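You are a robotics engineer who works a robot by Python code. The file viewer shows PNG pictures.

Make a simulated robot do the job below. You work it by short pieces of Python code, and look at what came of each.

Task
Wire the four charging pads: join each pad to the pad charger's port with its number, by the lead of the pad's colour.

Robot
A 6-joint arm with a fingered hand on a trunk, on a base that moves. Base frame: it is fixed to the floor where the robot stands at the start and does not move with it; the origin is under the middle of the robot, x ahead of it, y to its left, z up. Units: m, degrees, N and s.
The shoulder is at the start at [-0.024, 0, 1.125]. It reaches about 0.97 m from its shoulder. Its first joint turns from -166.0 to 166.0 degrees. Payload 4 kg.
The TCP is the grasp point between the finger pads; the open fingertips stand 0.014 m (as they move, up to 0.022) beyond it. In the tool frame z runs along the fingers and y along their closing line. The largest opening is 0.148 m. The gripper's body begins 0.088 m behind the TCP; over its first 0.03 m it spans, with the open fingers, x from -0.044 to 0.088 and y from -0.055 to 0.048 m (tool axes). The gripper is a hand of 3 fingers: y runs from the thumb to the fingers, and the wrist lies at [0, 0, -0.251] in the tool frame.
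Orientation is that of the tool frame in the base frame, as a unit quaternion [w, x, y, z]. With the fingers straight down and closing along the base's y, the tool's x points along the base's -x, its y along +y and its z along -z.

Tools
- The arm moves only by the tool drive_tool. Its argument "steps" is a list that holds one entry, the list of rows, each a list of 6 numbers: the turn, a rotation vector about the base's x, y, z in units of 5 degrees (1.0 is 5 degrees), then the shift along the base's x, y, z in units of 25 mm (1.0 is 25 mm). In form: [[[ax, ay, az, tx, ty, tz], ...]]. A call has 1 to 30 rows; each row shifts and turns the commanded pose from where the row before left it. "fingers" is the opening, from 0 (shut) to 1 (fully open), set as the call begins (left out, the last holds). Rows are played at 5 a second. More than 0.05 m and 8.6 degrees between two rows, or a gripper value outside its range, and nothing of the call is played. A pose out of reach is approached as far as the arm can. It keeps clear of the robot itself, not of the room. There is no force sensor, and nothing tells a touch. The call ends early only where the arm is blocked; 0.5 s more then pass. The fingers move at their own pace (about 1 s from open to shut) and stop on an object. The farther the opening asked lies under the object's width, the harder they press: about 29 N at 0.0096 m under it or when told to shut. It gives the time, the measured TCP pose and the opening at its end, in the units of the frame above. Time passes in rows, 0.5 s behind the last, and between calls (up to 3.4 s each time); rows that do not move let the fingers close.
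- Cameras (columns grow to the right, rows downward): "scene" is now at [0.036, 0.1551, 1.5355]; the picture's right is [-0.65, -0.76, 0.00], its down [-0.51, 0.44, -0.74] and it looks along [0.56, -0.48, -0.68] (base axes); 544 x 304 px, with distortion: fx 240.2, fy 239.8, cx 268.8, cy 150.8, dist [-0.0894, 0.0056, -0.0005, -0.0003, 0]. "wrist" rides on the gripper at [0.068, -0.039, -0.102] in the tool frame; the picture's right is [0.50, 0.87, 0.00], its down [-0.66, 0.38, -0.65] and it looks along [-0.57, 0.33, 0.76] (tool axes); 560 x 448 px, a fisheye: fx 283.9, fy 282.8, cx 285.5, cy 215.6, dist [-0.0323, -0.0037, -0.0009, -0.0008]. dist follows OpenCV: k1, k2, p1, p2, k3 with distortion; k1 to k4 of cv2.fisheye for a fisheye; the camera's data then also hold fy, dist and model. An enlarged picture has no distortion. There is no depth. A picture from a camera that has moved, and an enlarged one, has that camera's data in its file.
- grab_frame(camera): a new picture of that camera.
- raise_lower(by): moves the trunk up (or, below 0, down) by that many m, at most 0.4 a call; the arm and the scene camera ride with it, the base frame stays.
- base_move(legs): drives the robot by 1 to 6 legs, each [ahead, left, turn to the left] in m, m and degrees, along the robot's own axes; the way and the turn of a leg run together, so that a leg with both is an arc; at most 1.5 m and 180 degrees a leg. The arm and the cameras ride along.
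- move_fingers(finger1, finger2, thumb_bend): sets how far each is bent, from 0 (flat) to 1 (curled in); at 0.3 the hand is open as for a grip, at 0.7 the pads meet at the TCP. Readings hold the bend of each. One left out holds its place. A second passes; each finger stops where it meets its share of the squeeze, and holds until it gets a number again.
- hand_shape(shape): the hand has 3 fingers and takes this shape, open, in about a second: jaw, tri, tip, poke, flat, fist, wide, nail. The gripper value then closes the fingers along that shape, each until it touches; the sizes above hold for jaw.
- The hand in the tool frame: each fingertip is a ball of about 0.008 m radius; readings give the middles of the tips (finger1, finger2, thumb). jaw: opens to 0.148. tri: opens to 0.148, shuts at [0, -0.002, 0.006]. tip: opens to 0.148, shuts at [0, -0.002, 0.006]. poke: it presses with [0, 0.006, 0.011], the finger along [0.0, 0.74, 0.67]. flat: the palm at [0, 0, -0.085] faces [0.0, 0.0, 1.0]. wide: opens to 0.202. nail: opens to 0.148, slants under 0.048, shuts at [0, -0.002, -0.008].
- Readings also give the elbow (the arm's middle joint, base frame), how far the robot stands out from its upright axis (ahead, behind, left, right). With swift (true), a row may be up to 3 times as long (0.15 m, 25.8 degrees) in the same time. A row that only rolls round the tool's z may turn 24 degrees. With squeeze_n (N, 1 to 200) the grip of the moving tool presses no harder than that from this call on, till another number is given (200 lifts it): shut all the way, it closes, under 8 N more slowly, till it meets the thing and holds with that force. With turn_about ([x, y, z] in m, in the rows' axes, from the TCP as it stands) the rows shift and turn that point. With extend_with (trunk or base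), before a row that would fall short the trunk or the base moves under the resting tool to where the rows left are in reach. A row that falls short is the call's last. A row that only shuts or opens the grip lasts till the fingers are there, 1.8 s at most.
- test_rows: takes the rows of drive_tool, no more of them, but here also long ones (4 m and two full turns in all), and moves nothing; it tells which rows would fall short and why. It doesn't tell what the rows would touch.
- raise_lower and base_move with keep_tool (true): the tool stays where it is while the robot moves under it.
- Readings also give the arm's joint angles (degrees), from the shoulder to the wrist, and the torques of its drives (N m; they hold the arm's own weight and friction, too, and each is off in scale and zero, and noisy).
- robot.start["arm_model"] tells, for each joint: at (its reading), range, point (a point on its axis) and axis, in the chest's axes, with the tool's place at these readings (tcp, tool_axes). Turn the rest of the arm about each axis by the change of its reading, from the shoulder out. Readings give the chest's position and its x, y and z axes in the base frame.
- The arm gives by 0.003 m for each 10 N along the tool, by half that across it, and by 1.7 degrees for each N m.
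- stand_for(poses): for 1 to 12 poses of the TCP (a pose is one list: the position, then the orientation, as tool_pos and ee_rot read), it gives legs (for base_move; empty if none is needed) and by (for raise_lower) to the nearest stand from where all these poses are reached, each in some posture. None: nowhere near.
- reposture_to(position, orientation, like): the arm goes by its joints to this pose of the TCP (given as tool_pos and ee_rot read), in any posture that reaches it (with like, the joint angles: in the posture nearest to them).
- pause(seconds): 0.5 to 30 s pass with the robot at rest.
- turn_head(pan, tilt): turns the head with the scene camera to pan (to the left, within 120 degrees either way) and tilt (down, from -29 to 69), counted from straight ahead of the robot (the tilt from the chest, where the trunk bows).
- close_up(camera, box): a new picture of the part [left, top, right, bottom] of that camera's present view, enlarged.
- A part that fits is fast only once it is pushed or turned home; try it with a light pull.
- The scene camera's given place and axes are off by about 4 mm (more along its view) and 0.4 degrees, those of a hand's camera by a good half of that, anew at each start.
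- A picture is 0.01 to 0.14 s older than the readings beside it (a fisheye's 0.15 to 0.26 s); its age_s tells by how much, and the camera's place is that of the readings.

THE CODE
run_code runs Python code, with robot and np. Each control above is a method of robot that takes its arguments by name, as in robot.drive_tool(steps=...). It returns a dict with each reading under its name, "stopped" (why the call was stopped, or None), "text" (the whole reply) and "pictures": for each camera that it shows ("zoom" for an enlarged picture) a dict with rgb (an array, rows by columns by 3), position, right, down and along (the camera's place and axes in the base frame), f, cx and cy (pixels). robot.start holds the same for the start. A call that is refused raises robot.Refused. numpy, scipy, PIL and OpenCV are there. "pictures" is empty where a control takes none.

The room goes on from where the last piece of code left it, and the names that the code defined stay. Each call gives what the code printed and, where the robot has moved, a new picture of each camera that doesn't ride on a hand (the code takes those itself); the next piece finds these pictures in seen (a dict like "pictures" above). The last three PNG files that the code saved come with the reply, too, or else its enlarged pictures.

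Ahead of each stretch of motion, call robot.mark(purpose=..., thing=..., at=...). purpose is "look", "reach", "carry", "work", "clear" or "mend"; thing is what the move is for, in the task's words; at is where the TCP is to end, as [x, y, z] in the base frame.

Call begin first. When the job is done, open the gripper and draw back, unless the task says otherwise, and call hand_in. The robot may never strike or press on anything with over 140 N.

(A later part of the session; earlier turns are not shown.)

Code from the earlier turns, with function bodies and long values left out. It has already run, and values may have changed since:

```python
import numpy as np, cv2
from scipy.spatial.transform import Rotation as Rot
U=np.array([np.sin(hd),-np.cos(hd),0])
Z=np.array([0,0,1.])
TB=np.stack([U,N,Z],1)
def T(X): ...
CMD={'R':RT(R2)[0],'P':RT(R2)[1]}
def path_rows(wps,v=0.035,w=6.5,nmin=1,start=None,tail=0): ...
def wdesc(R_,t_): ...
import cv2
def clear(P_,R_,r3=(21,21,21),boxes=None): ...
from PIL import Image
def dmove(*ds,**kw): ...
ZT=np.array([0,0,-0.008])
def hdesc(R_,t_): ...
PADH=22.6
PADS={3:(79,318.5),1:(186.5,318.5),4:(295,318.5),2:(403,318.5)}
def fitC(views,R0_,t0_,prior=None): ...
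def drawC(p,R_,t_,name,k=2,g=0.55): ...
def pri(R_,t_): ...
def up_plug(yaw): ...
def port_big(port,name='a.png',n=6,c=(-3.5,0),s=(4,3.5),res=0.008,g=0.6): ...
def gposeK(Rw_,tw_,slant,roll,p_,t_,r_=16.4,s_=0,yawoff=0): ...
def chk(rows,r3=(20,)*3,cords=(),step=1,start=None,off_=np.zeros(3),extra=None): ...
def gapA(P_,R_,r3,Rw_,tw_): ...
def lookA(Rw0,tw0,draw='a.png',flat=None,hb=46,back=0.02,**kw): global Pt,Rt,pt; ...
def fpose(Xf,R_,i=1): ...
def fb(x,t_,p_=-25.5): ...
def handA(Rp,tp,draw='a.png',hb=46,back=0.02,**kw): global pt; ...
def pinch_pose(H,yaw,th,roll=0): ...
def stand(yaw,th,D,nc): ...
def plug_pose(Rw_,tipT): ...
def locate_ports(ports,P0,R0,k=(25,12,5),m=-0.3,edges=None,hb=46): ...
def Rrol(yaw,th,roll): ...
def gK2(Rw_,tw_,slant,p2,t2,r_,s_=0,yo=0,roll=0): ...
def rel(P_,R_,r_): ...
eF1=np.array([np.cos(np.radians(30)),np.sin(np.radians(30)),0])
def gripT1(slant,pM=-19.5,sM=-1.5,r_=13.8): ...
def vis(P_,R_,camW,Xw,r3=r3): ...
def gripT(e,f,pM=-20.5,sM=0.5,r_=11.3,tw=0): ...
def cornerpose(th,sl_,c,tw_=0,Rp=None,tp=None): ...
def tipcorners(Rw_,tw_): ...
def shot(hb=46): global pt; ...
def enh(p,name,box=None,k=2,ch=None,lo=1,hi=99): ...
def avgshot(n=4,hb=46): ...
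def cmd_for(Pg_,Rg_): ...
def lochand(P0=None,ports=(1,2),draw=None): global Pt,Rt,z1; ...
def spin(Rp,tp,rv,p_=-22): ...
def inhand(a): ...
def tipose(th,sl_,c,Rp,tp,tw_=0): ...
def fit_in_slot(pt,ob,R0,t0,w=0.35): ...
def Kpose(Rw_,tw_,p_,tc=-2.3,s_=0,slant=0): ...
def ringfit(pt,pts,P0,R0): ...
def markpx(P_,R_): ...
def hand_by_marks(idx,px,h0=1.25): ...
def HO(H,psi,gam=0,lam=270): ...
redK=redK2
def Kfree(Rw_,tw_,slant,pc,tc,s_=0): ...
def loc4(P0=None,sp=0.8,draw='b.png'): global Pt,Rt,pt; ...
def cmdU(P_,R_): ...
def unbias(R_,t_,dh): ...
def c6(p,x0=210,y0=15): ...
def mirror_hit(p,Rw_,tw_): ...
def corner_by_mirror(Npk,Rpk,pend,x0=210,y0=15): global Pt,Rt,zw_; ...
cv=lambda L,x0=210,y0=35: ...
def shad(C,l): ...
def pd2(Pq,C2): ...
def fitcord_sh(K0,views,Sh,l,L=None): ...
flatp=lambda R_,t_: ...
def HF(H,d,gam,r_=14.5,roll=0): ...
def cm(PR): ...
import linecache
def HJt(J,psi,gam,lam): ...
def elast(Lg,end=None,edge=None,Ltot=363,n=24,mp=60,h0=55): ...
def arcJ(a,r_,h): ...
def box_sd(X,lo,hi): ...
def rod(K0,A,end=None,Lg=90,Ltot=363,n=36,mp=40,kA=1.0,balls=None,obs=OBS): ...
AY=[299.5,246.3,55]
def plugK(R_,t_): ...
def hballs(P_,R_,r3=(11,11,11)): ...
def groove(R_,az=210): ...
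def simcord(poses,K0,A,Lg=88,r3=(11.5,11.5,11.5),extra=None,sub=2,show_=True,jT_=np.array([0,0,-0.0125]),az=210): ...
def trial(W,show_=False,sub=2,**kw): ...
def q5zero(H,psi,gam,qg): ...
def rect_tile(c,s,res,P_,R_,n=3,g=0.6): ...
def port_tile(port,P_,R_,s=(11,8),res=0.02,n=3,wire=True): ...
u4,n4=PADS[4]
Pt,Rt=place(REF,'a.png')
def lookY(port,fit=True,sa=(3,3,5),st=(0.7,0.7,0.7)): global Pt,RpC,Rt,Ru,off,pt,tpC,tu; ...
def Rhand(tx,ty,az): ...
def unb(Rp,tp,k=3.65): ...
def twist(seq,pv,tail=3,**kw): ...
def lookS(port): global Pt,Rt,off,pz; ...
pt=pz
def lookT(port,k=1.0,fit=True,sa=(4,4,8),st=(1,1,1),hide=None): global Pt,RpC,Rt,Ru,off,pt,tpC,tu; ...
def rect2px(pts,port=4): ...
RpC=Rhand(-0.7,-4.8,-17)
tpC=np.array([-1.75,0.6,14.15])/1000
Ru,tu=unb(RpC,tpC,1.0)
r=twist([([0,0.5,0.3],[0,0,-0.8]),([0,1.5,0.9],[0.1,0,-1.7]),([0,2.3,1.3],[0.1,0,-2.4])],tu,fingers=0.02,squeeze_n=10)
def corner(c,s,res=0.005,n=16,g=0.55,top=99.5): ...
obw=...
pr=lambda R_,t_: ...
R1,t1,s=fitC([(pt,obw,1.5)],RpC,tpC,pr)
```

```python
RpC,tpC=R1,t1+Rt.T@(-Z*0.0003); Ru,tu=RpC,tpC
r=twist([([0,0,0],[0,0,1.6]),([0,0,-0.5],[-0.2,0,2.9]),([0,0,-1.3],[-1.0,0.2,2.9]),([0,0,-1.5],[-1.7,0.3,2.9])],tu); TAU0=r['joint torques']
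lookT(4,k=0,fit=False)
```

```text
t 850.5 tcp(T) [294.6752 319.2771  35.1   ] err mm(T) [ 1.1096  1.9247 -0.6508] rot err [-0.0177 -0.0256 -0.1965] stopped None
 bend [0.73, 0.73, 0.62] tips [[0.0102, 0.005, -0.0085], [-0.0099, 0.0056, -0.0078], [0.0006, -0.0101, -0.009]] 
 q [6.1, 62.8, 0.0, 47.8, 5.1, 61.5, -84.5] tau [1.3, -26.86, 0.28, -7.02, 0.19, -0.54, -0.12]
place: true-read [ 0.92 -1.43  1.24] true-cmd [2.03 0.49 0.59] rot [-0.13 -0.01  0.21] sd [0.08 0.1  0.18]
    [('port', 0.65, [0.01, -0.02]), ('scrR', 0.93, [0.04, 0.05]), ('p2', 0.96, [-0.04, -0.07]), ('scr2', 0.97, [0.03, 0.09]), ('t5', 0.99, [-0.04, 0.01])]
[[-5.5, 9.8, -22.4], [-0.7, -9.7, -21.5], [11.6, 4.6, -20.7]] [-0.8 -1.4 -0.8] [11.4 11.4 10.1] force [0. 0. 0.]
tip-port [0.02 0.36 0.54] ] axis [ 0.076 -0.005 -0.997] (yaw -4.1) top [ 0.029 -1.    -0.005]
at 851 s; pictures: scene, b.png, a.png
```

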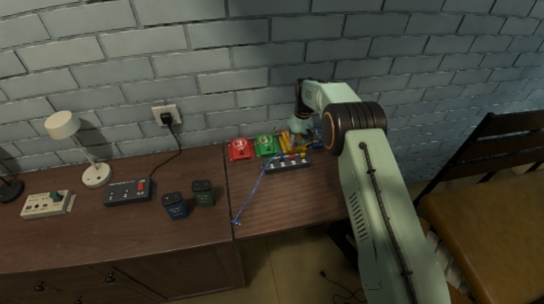

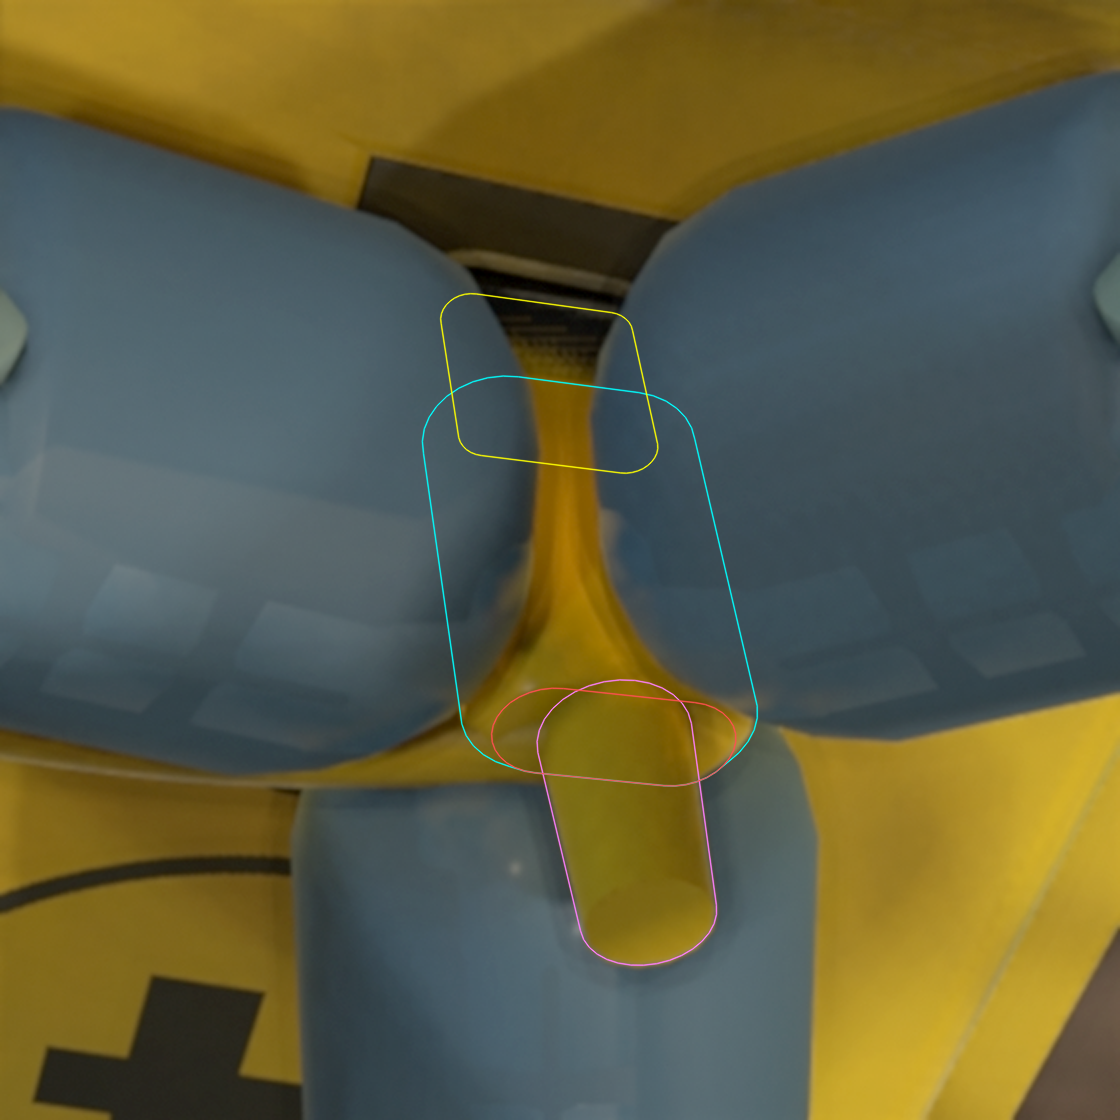

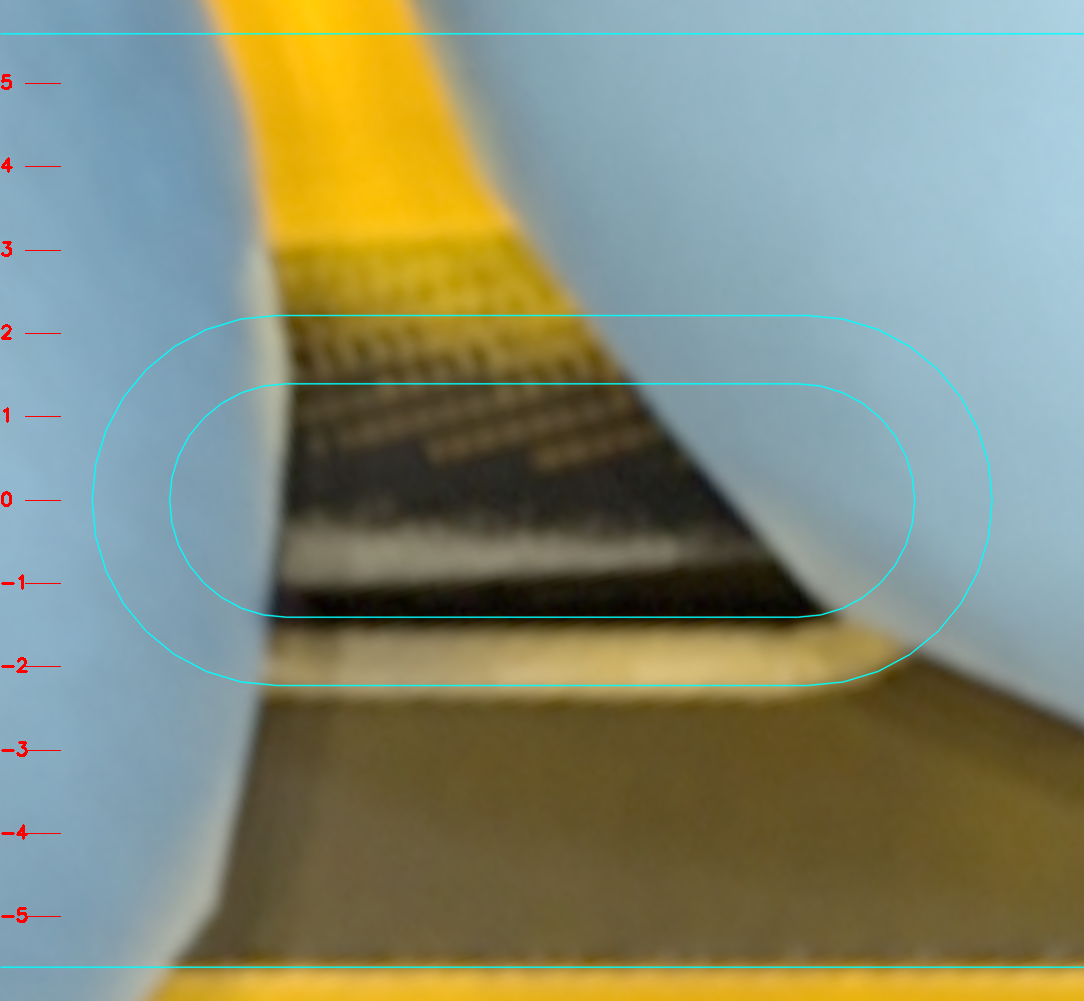

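```python
r=dmove([-0.1,0.05,-0.8],[0,0,-0.9],[0,0,-0.9],tail=3)
lookT(4,k=0,fit=False)
```

```text
t 851.8 tcp(T) [295.852  319.5323  35.3   ] err mm(T) [2.3864 2.1299 2.1492] rot err [-0.0177 -0.0256 -0.1965] stopped None
 bend [0.73, 0.73, 0.62] tips [[0.0102, 0.005, -0.0085], [-0.0101, 0.0052, -0.008], [0.0006, -0.0101, -0.009]] 
 q [6.1, 62.9, 0.0, 48.0, 5.1, 61.3, -84.6] tau [1.43, -24.89, 0.21, -6.05, -0.01, -0.41, -0.12]
place: true-read [-0.23 -1.86 -0.13] true-cmd [2.16 0.27 2.02] rot [-0.13  0.    0.22] sd [0.08 0.1  0.19]
    [('port', 0.54, [0.06, -0.03]), ('scrR', 0.92, [0.04, 0.05]), ('p2', 0.96, [-0.02, -0.07]), ('scr2', 0.97, [0.01, 0.1]), ('t5', 0.97, [-0.04, 0.02])]
[[-5.5, 9.8, -22.4], [-0.3, -9.8, -21.6], [11.6, 4.6, -20.7]] [-0.8 -1.3 -0.8] [11.4 11.4 10.1] force [-0.4 -0.5  2.5]
tip-port [ 0.05  0.19 -0.62] ] axis [ 0.076 -0.006 -0.997] (yaw -4.1) top [ 0.029 -1.    -0.005]
at 852 s; pictures: scene, b.png, a.png
```

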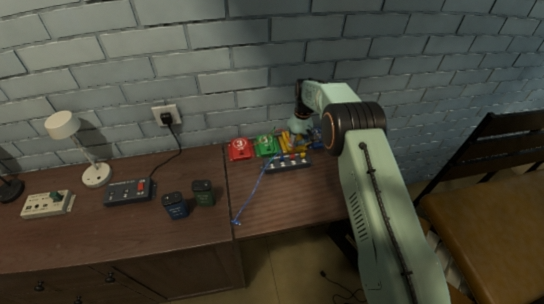

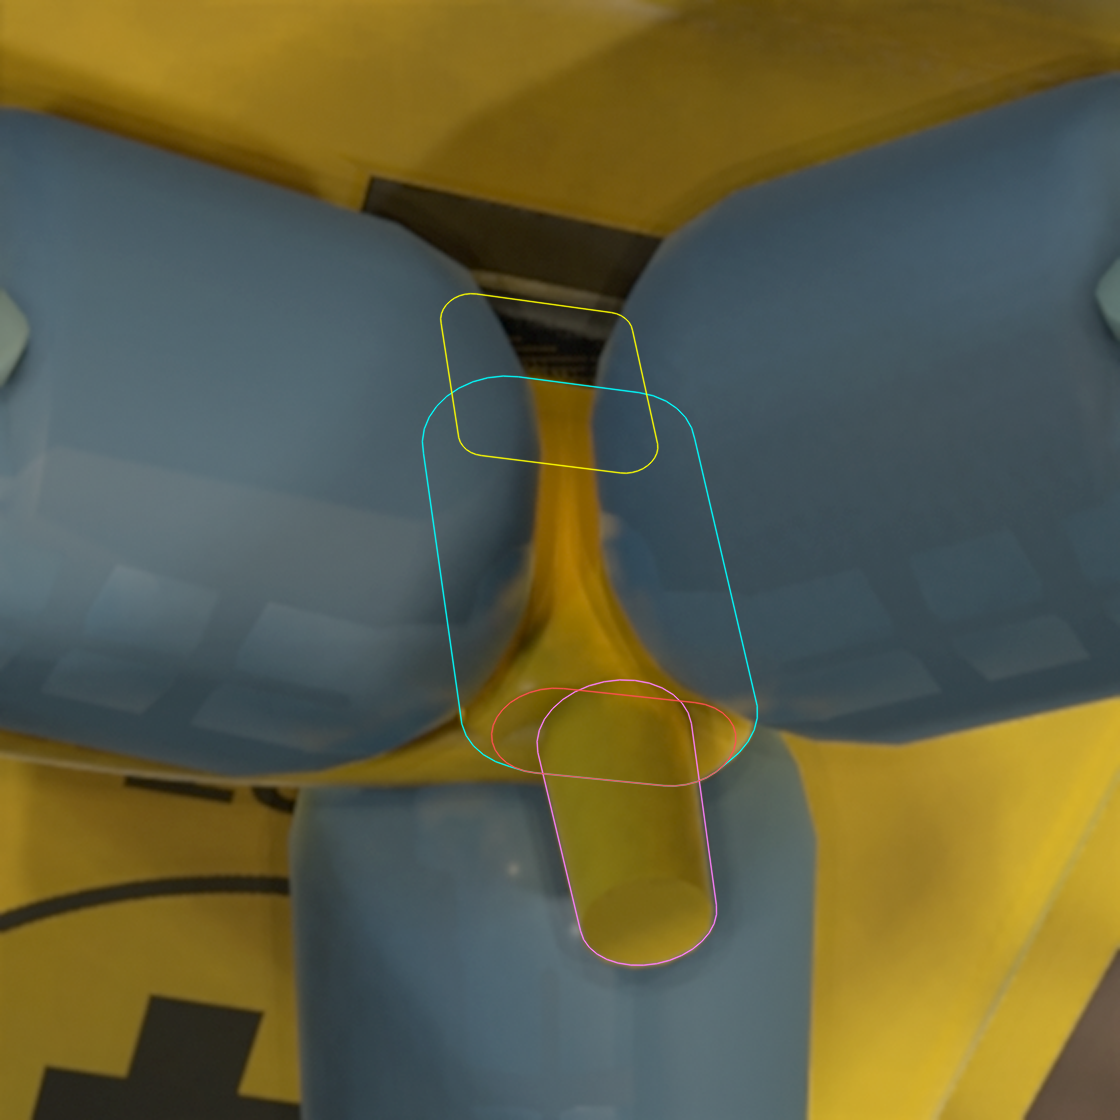

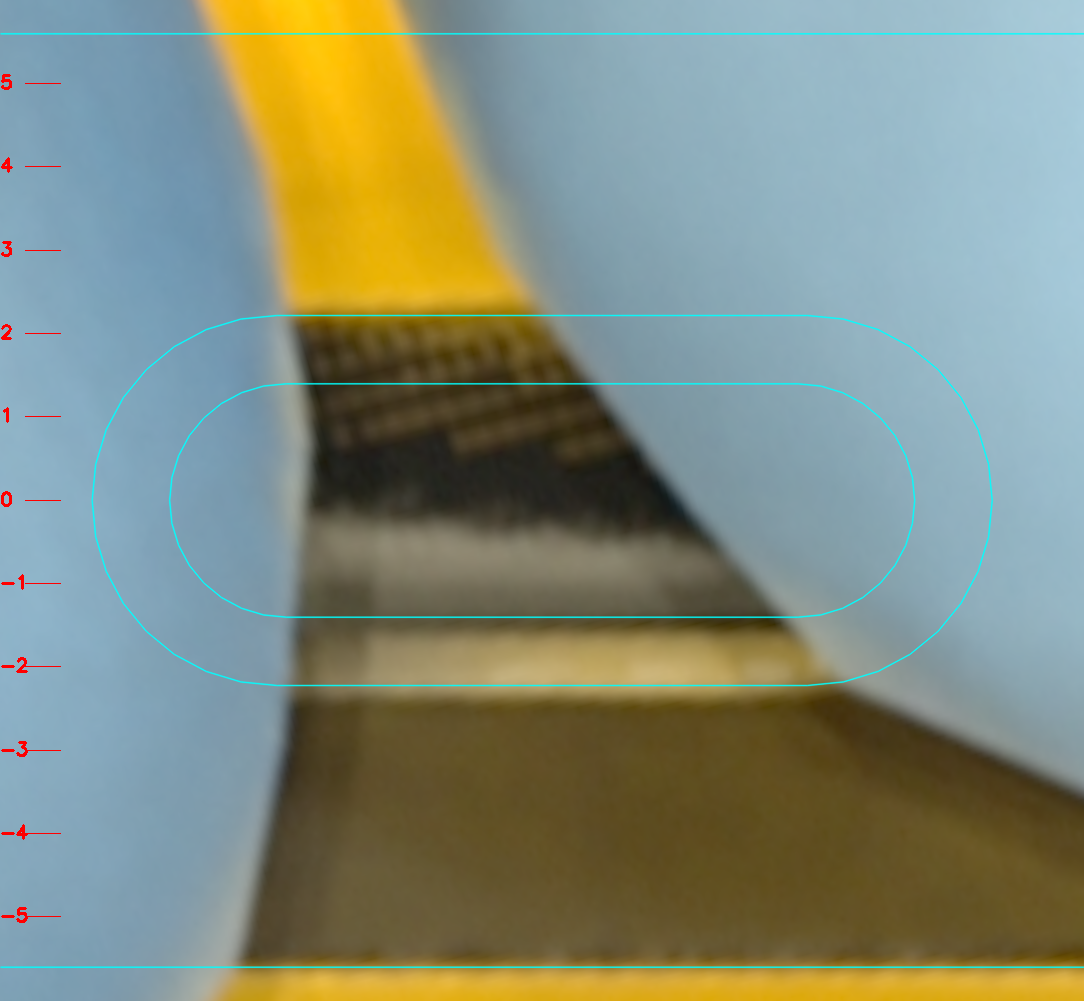

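```python
sg=np.sign((Rt@Ru)[:,0]@U); pvL=tu-Ru[:,0]*sg*0.0038
r=twist([([0,1.2,0.3],[0.2,0,0]),([0,3.2,0.8],[0.5,0,-0.3]),([0,5.0,1.2],[0.8,-0.1,-0.6])],pvL,fingers=0.02,squeeze_n=11)
lookT(4,k=0,fit=False)
```

```text
t 853.1 tcp(T) [296.5323 317.6489  34.1   ] err mm(T) [1.0807 0.2565 1.9241] rot err [ 0.2279 -0.2023 -0.2744] stopped None
 bend [0.73, 0.73, 0.63] tips [[0.0107, 0.0064, -0.0074], [-0.0101, 0.0052, -0.008], [0.0006, -0.0101, -0.009]] 
 q [8.0, 63.7, 0.0, 46.6, 10.8, 62.8, -90.0] tau [1.97, -25.23, 0.42, -6.06, -0.11, -0.37, -0.07]
place: true-read [ 0.83 -0.19  0.2 ] true-cmd [1.91 0.07 2.12] rot [-0.07 -0.1   0.09] sd [0.14 0.26 0.38]
    [('scrR', 0.9, [-0.0, -0.02]), ('p2', 0.96, [-0.0, -0.03]), ('scr2', 0.93, [-0.02, 0.07])]
[[-7.1, 9.9, -21.5], [-0.3, -9.8, -21.6], [11.6, 4.6, -20.7]] [-0.1 -1.3 -0.8] [12.5 11.4 10.1] force [-0.6 -1.1  2. ]
tip-port [ 0.67  0.04 -1.45] ] axis [-0.006  0.001 -1.   ] (yaw 174.6) top [ 0.045 -0.999 -0.014]
at 853 s; pictures: scene, b.png, a.png
```

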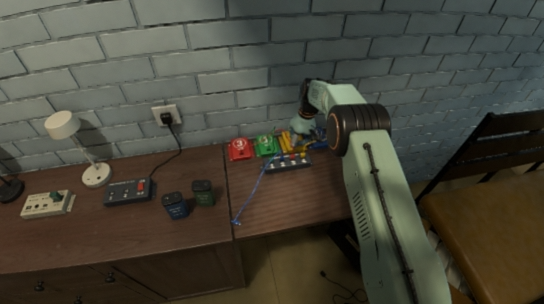

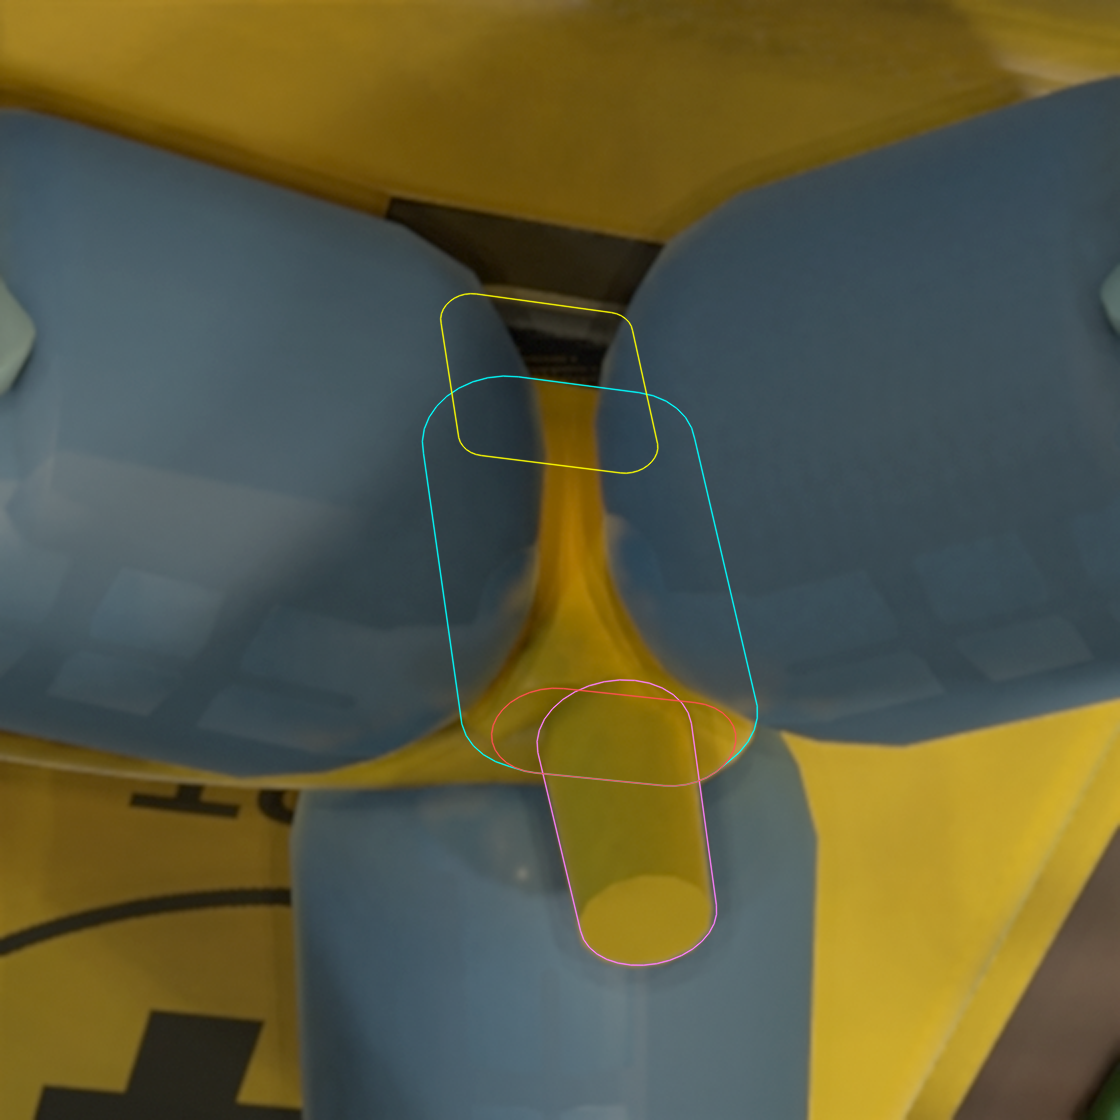

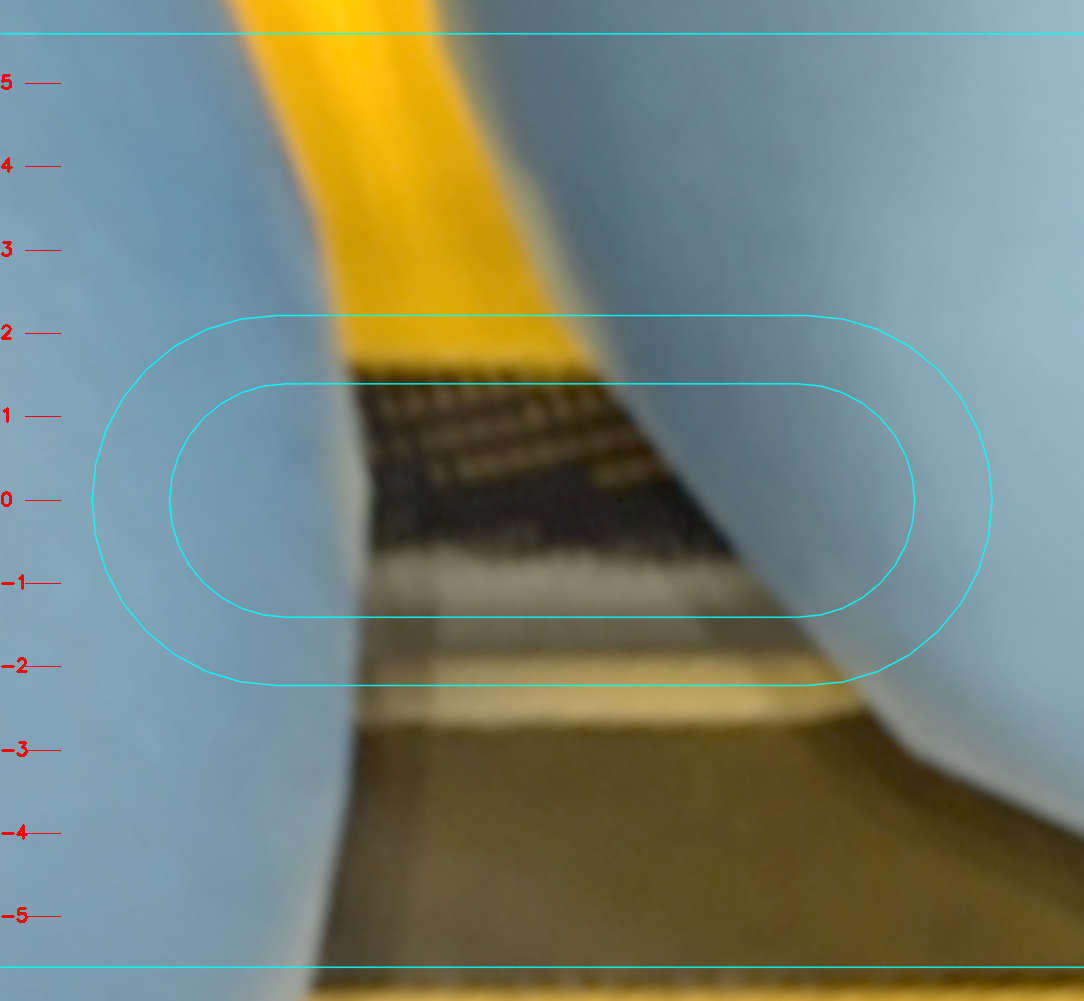

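```python
r=dmove([0,0,-0.4],[0,0,-1.2],[0,0,-1.4],tail=3,fingers=0.0,squeeze_n=15)
lookT(4,k=0,fit=False)
```

```text
t 854.5 tcp(T) [296.7924 319.1924  32.7   ] err mm(T) [1.3408 1.8    3.5241] rot err [ 0.2279 -0.2023 -0.2744] stopped None
 bend [0.73, 0.73, 0.63] tips [[0.0107, 0.0064, -0.0074], [-0.0106, 0.0064, -0.008], [0.0002, -0.0092, -0.0095]] 
 q [8.0, 63.8, 0.0, 46.7, 10.8, 62.6, -90.0] tau [2.23, -21.21, 0.28, -4.66, -0.22, -0.49, -0.08]
place: true-read [ 0.55 -1.78  0.54] true-cmd [1.89 0.02 4.07] rot [-0.07 -0.11  0.04] sd [0.14 0.26 0.39]
    [('scrR', 0.88, [0.03, -0.03]), ('p2', 0.95, [-0.02, -0.03]), ('scr2', 0.91, [-0.04, 0.08])]
[[-7.1, 9.9, -21.5], [-1.3, -10.6, -21.8], [10.9, 4.0, -21.3]] [-0.1 -0.5 -1.7] [12.5 12.4  9.2] force [-0.2 -1.2  7.3]
tip-port [ 0.66 -0.01 -2.51] ] axis [-0.006  0.001 -1.   ] (yaw 174.3) top [ 0.044 -0.999 -0.014]
at 855 s; pictures: scene, b.png, a.png
```

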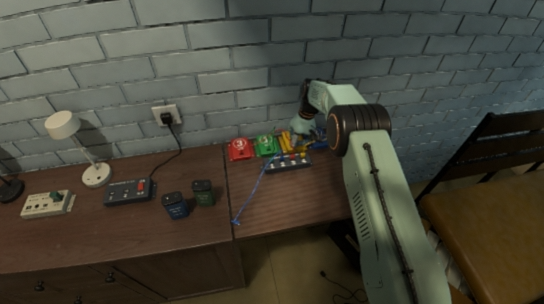

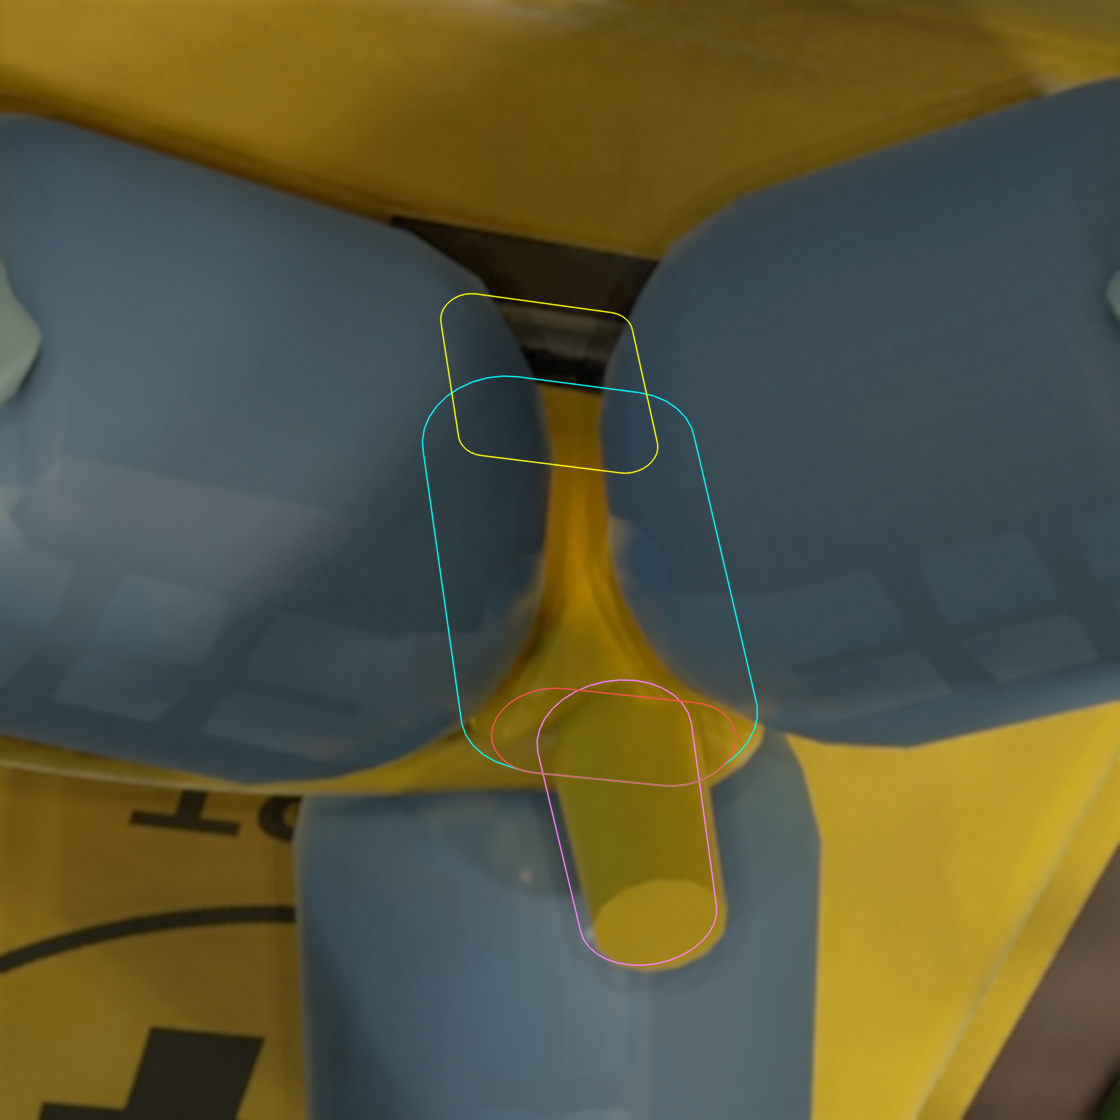

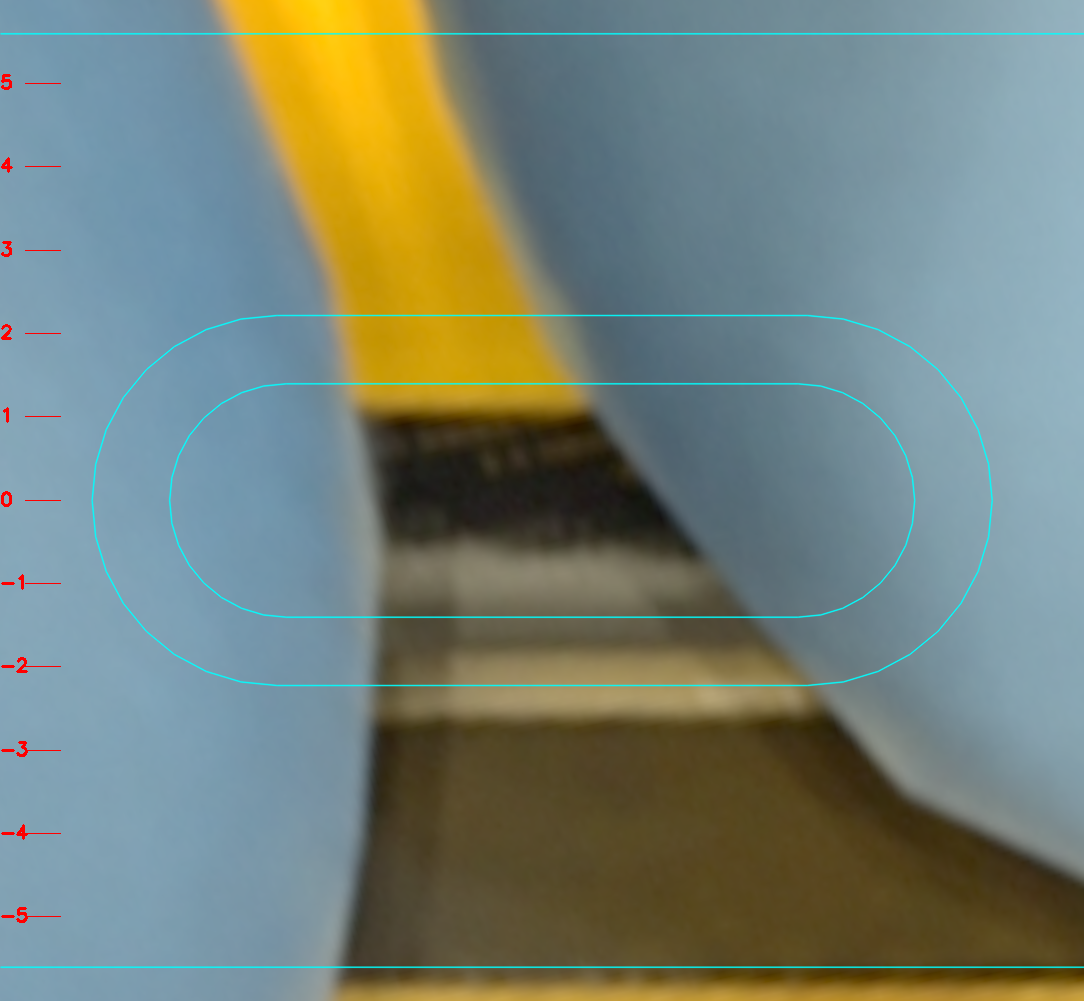

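```python
r=dmove([0.2,0,-1.2],[0.2,0,-1.9],[0.1,0,-1.9],tail=3,fingers=0.0,squeeze_n=18)
lookT(4,k=0,fit=False)
```

```text
t 855.8 tcp(T) [296.6968 319.1632  30.3   ] err mm(T) [0.7452 1.7708 6.1241] rot err [ 0.2237 -0.0881 -0.2734] stopped None
 bend [0.73, 0.73, 0.63] tips [[0.0107, 0.0064, -0.0074], [-0.0106, 0.0064, -0.008], [0.0002, -0.0092, -0.0095]] 
 q [8.1, 64.4, 0.0, 46.0, 10.9, 62.8, -90.2] tau [3.56, -18.47, 0.42, -3.73, -0.86, -1.12, -0.09]
place: true-read [ 1.17 -1.33  0.77] true-cmd [1.91 0.44 6.89] rot [-0.2  -0.11  0.03] sd [0.14 0.25 0.36]
    [('port', 0.52, [-1.23, -0.1]), ('scrR', 0.85, [0.01, 0.04]), ('p2', 0.94, [-0.03, -0.06]), ('scr2', 0.89, [0.01, 0.07])]
[[-7.1, 9.9, -21.5], [-1.3, -10.6, -21.8], [10.9, 4.0, -21.3]] [-0.1 -0.5 -1.7] [12.5 12.4  9.2] force [ 2.3 -2.8 12.5]
tip-port [ 1.16  0.38 -4.68] ] axis [-0.008 -0.002 -1.   ] (yaw -168.2) top [ 0.044 -0.999 -0.011]
at 856 s; pictures: scene, b.png, a.png
```

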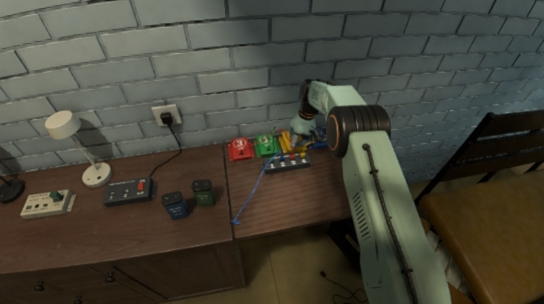

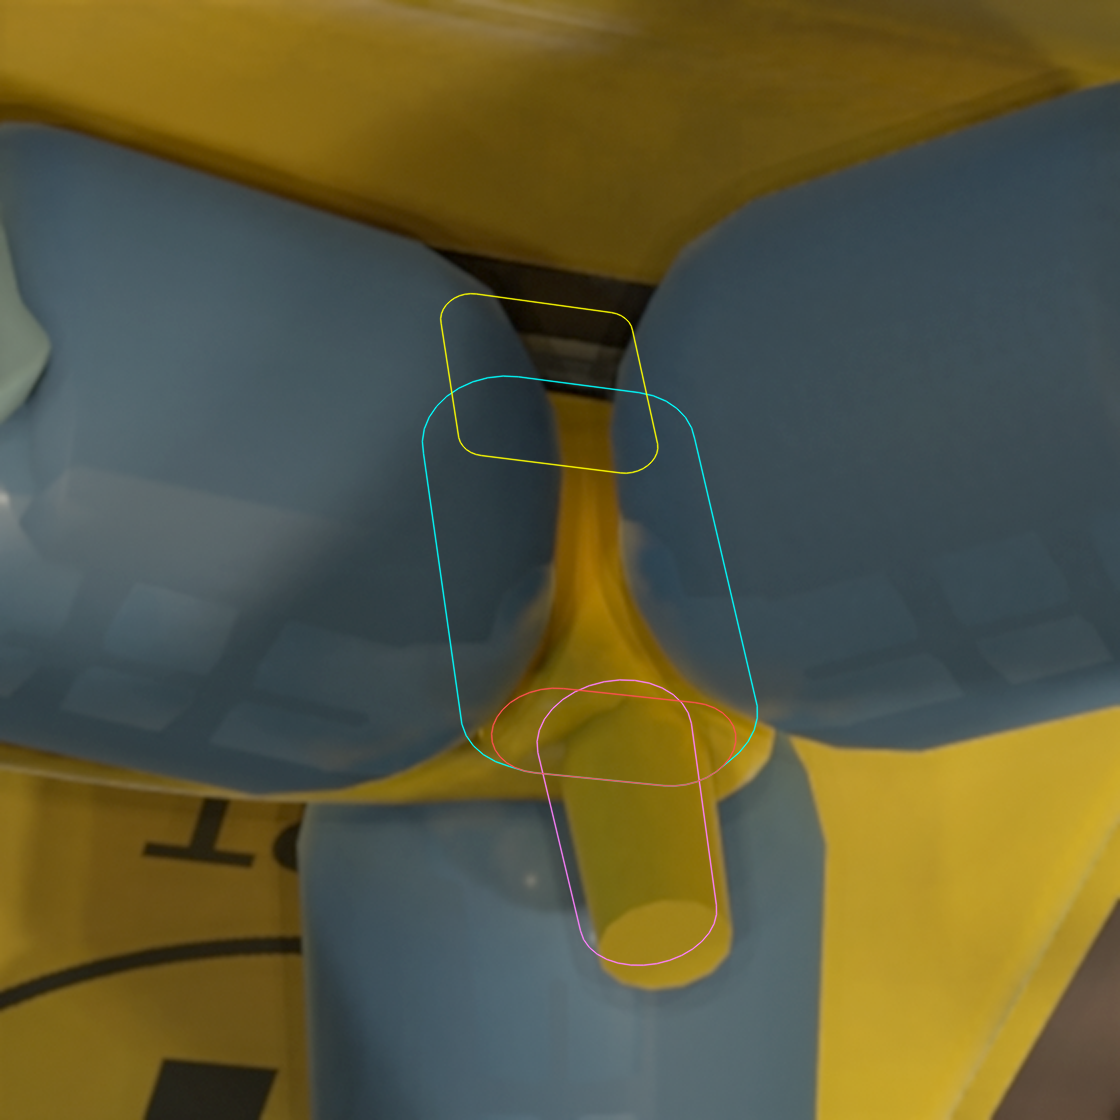

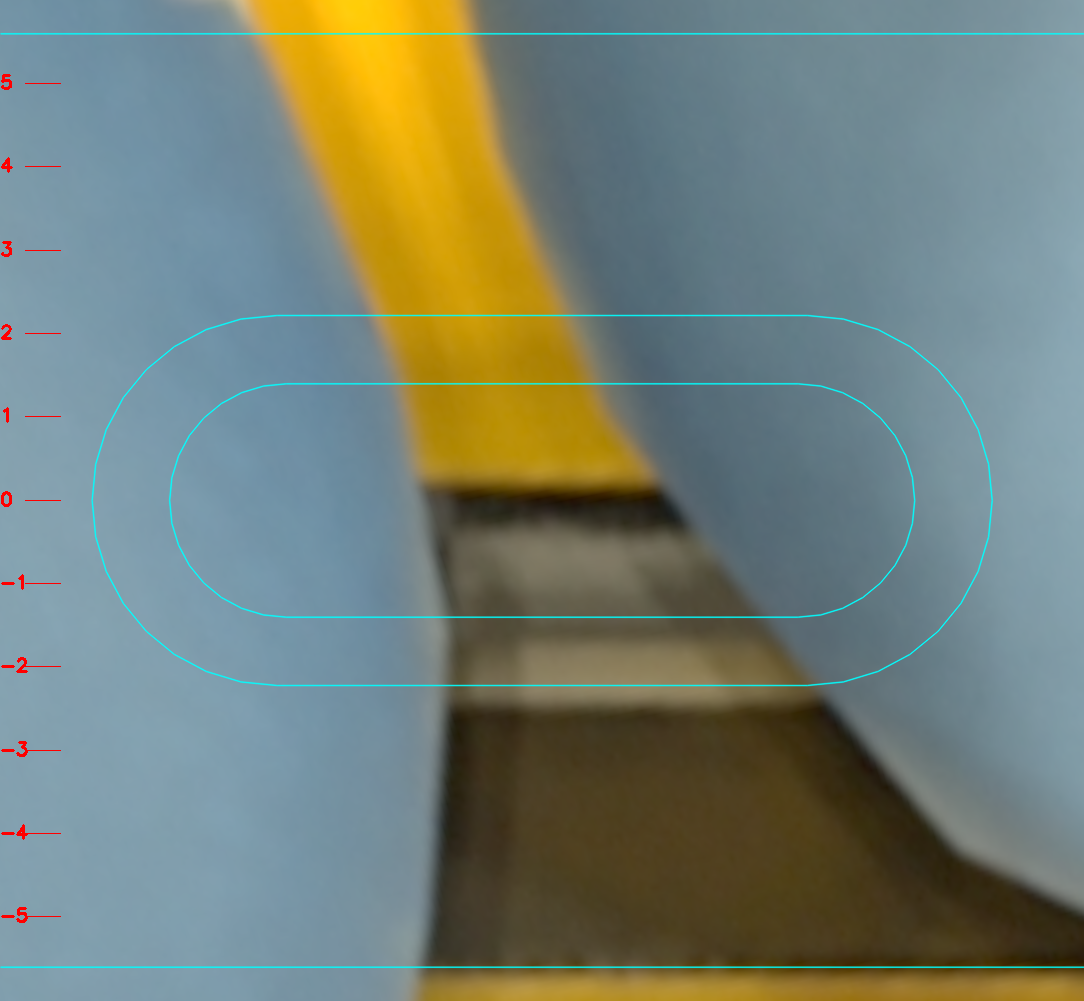

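```python
print(clear(Pt-Z*0.005,Rt,(11,)*3))
r=dmove([-0.3,-0.25,-1.3],[-0.3,-0.2,-2.0],[0,0,-2.0],[0,0,-1.7],tail=3,fingers=0.0,squeeze_n=20)
lookT(4,k=0,fit=False); print(clear(Pt,Rt,(11,)*3))
```

```text
{'pad4': (1.2, 38), 'table': 23.8}
t 857.3 tcp(T) [296.8935 318.1776  24.7   ] err mm(T) [1.5419 1.2352 7.5241] rot err [ 0.3379 -0.0839 -0.282 ] stopped None
 bend [0.73, 0.73, 0.63] tips [[0.0107, 0.0064, -0.0074], [-0.0105, 0.0066, -0.0095], [-0.0004, -0.0094, -0.01]] 
 q [8.1, 64.6, 0.0, 46.4, 11.0, 62.1, -90.3] tau [1.81, -13.95, 0.75, -1.6, -0.55, -0.65, -0.12]
place: true-read [ 1.21 -1.    1.51] true-cmd [2.75 0.24 9.03] rot [-0.12 -0.21  0.05] sd [0.1  0.1  0.22]
    [('scrR', 0.76, [0.03, -0.02]), ('p2', 0.94, [-0.03, -0.04]), ('scr2', 0.83, [-0.06, 0.08]), ('t5', 0.99, [0.01, -0.0])]
[[-7.1, 9.9, -21.5], [-1.3, -10.5, -23.3], [11.3, 3.5, -21.8]] [-0.1 -0.5 -1.5] [12.5 12.4  9.4] force [ 0.3 -0.8 17.8]
tip-port [ 1.41 -0.22 -9.54] ] axis [-0.007  0.002 -1.   ] (yaw 165.3) top [ 0.044 -0.999 -0.015]
{'pad4': (1.3, 38), 'table': 23.9}
at 857 s; pictures: scene, b.png, a.png
```

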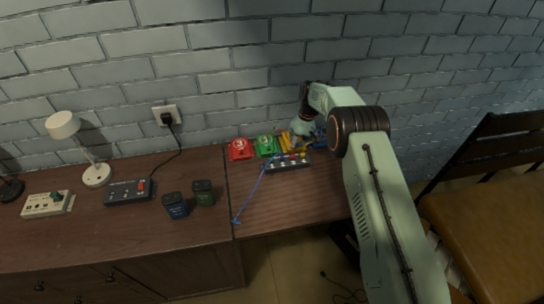

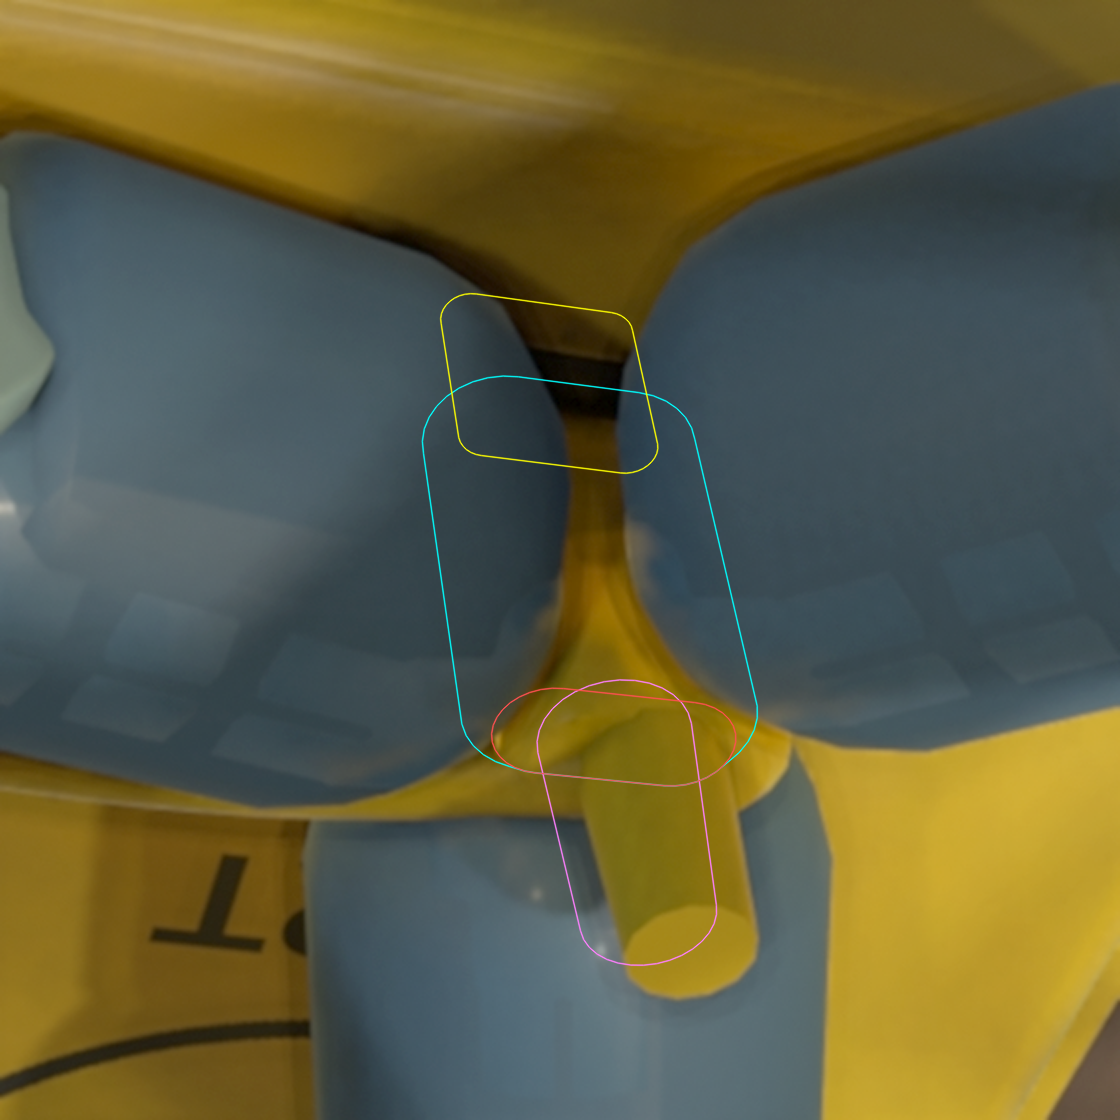

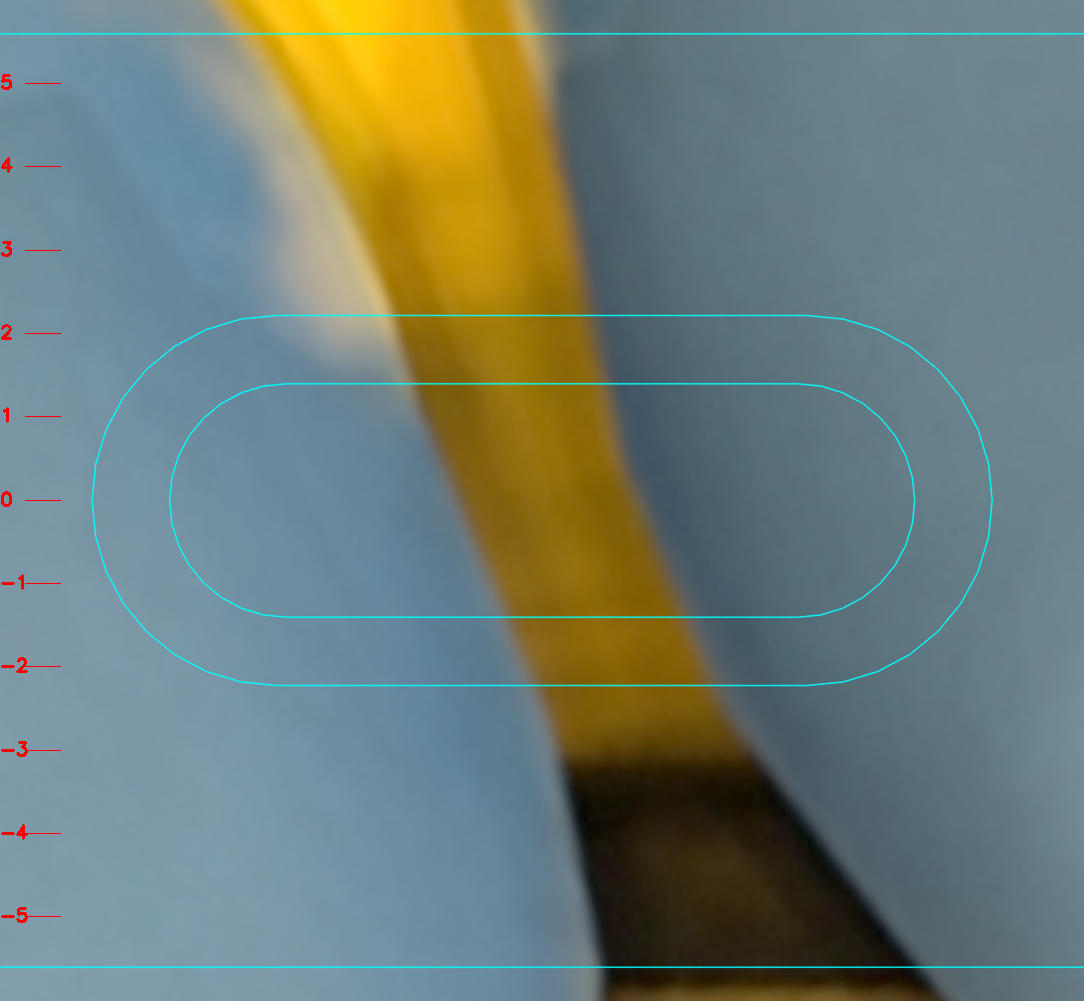

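```python
off=TB@np.array([2.0,0.4,0.5])/1000
H0=T(Pt+Rt@ZT)*1000; print(H0.round(1),np.degrees(np.arctan2(*((Rt@eF1)@TB)[[1,0]]))%360)
yelL,e=rod(np.array([AY,[317,244,89],[354,244,100],[392,250,91],[419,269,69],[424,298,45],[403,327,31],[367,340,33],[330,334,44],[u4,n4,39.6]]),AY,np.array([u4,n4,39.6]),88,355)
st=(CMD['P']+Z*0.0083,CMD['R'])
W=[HO([296.5,317.5,48],226,7.5,0),HO([303,314,72],220,6,0)]
rows=path_rows(W,v=0.010,w=5,start=st,tail=2)
chk(rows,(23,)*3,[redK,yelL[::3]],start=st,off_=off)
```

```text
[299.3 317.   34.1] 227.22505231134633
Traceback (most recent call last):
  File "code718", line 7, in HO
    g=HG(H,psi,gam,lam); return (g[0]-off,g[1])
  File "code206", line 9, in HG
    def HG(H,psi,gam=0,lam=270): R_=RG(psi,gam,lam); return (Bm(H)[0]-R_@ZT,R_)
                                    ~~^^^^^^^^^^^^^
  File "code206", line 7, in RG
    ax_=np.cross(Z,yawv(lam)); return Rot.from_rotvec(np.radians(gam)*ax_).as_matrix()@RT_(psi,0)
                                                                                       ~~~^^^^^^^
  File "code138", line 4, in RT_
    def RT_(yaw,gam): return Rv(yawv(yaw),Z,90+gam)
                             ~~^^^^^^^^^^^^^^^^^^^^
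TypeError: 'numpy.ndarray' object is not callable
at 857 s; pictures: none, as the robot has not moved
```

```python
import re,ast
def defs_all():
    D={}
    for k in sorted([int(k[4:]) for k in linecache.cache if k.startswith('code') and k[4:].isdigit()]):
        s=''.join(linecache.cache['code%d'%k][2])
        try: t=ast.parse(s)
        except: continue
        for nd in t.body:
            if isinstance(nd,ast.FunctionDef): D.setdefault(nd.name,[]).append((k,ast.get_source_segment(s,nd)))
    return D
DEFS=defs_all(); print([n for n in DEFS if not callable(globals().get(n))])
print(DEFS['Rv'][-1]); exec(DEFS['Rv'][-1][1])
for n in ('twist','corner','groove','rod','trial','unb','lookY','lookS','lookT','Rhand','plugK','arcJ','HJt','elast','box_sd','hballs','simcord','q5zero','rect_tile','port_tile','rect2px'): 
    if len(set(k>796 for k,_ in DEFS[n]))>1: print('redefined',n,[k for k,_ in DEFS[n]])
```

```text
['zc', 'Rq', 'Rv', 'mid', 'f', 'rr_', 'pv', 'zw_', 'gb']
(24, 'def Rv(p,t,a): return Rgrasp(p,t,a)@RZ')
redefined Rhand [127, 837]
at 857 s; pictures: none, as the robot has not moved
```

```python
for w_ in ('Rhand(','mid(','gb(','pv(','zc(','Rq(','rr_('):
    print(w_,[n for n in DEFS if re.search(r'(?<![A-Za-z_.])'+re.escape(w_),DEFS[n][-1][1]) and n+'('!=w_])
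W=[HO([298,317.3,48],226,7.5,0),HO([304,314,72],220,6,0)]
rows=path_rows(W,v=0.010,w=5,start=st,tail=2)
chk(rows,(23,)*3,[redK,yelL[::3]],start=st,off_=off)
```

```text
Rhand( ['wipe_pose']
mid( []
gb( []
pv( []
zc( []
Rq( []
rr_( []
[298. 317.  37.] {'charger': (13.1, 5), 'pad4': (2.8, 38), 'table': 25.4} [(6.1, 14), (-3.6, 38)] [  8.  64.   0.  46.  10.  63. -90.] 
[298. 317.  45.] {'pad4': (10.6, 38), 'table': 33.2} [(2.1, 14), (1.3, 38)] [  8.  64.   0.  46.  10.  64. -88.] 
[299. 317.  53.] {'table': 41.8} [(-3.6, 12), (9.4, 38)] [  8.  63.   0.  46.   9.  65. -86.] 
[301. 315.  61.] {'table': 50.3} [(-5.1, 12), (18.1, 38)] [  8.  62.   0.  47.   8.  65. -84.] 
[303. 314.  69.] {'table': 57.8} [(-1.8, 12), (24.9, 19)] [  8.  61.   0.  47.   8.  65. -82.] 
[304. 314.  72.] {'table': 61.1} [(0.6, 12), (27.6, 19)] [  8.  61.   0.  48.   8.  65. -81.] 
rows 8 bad 0
at 857 s; pictures: none, as the robot has not moved
```

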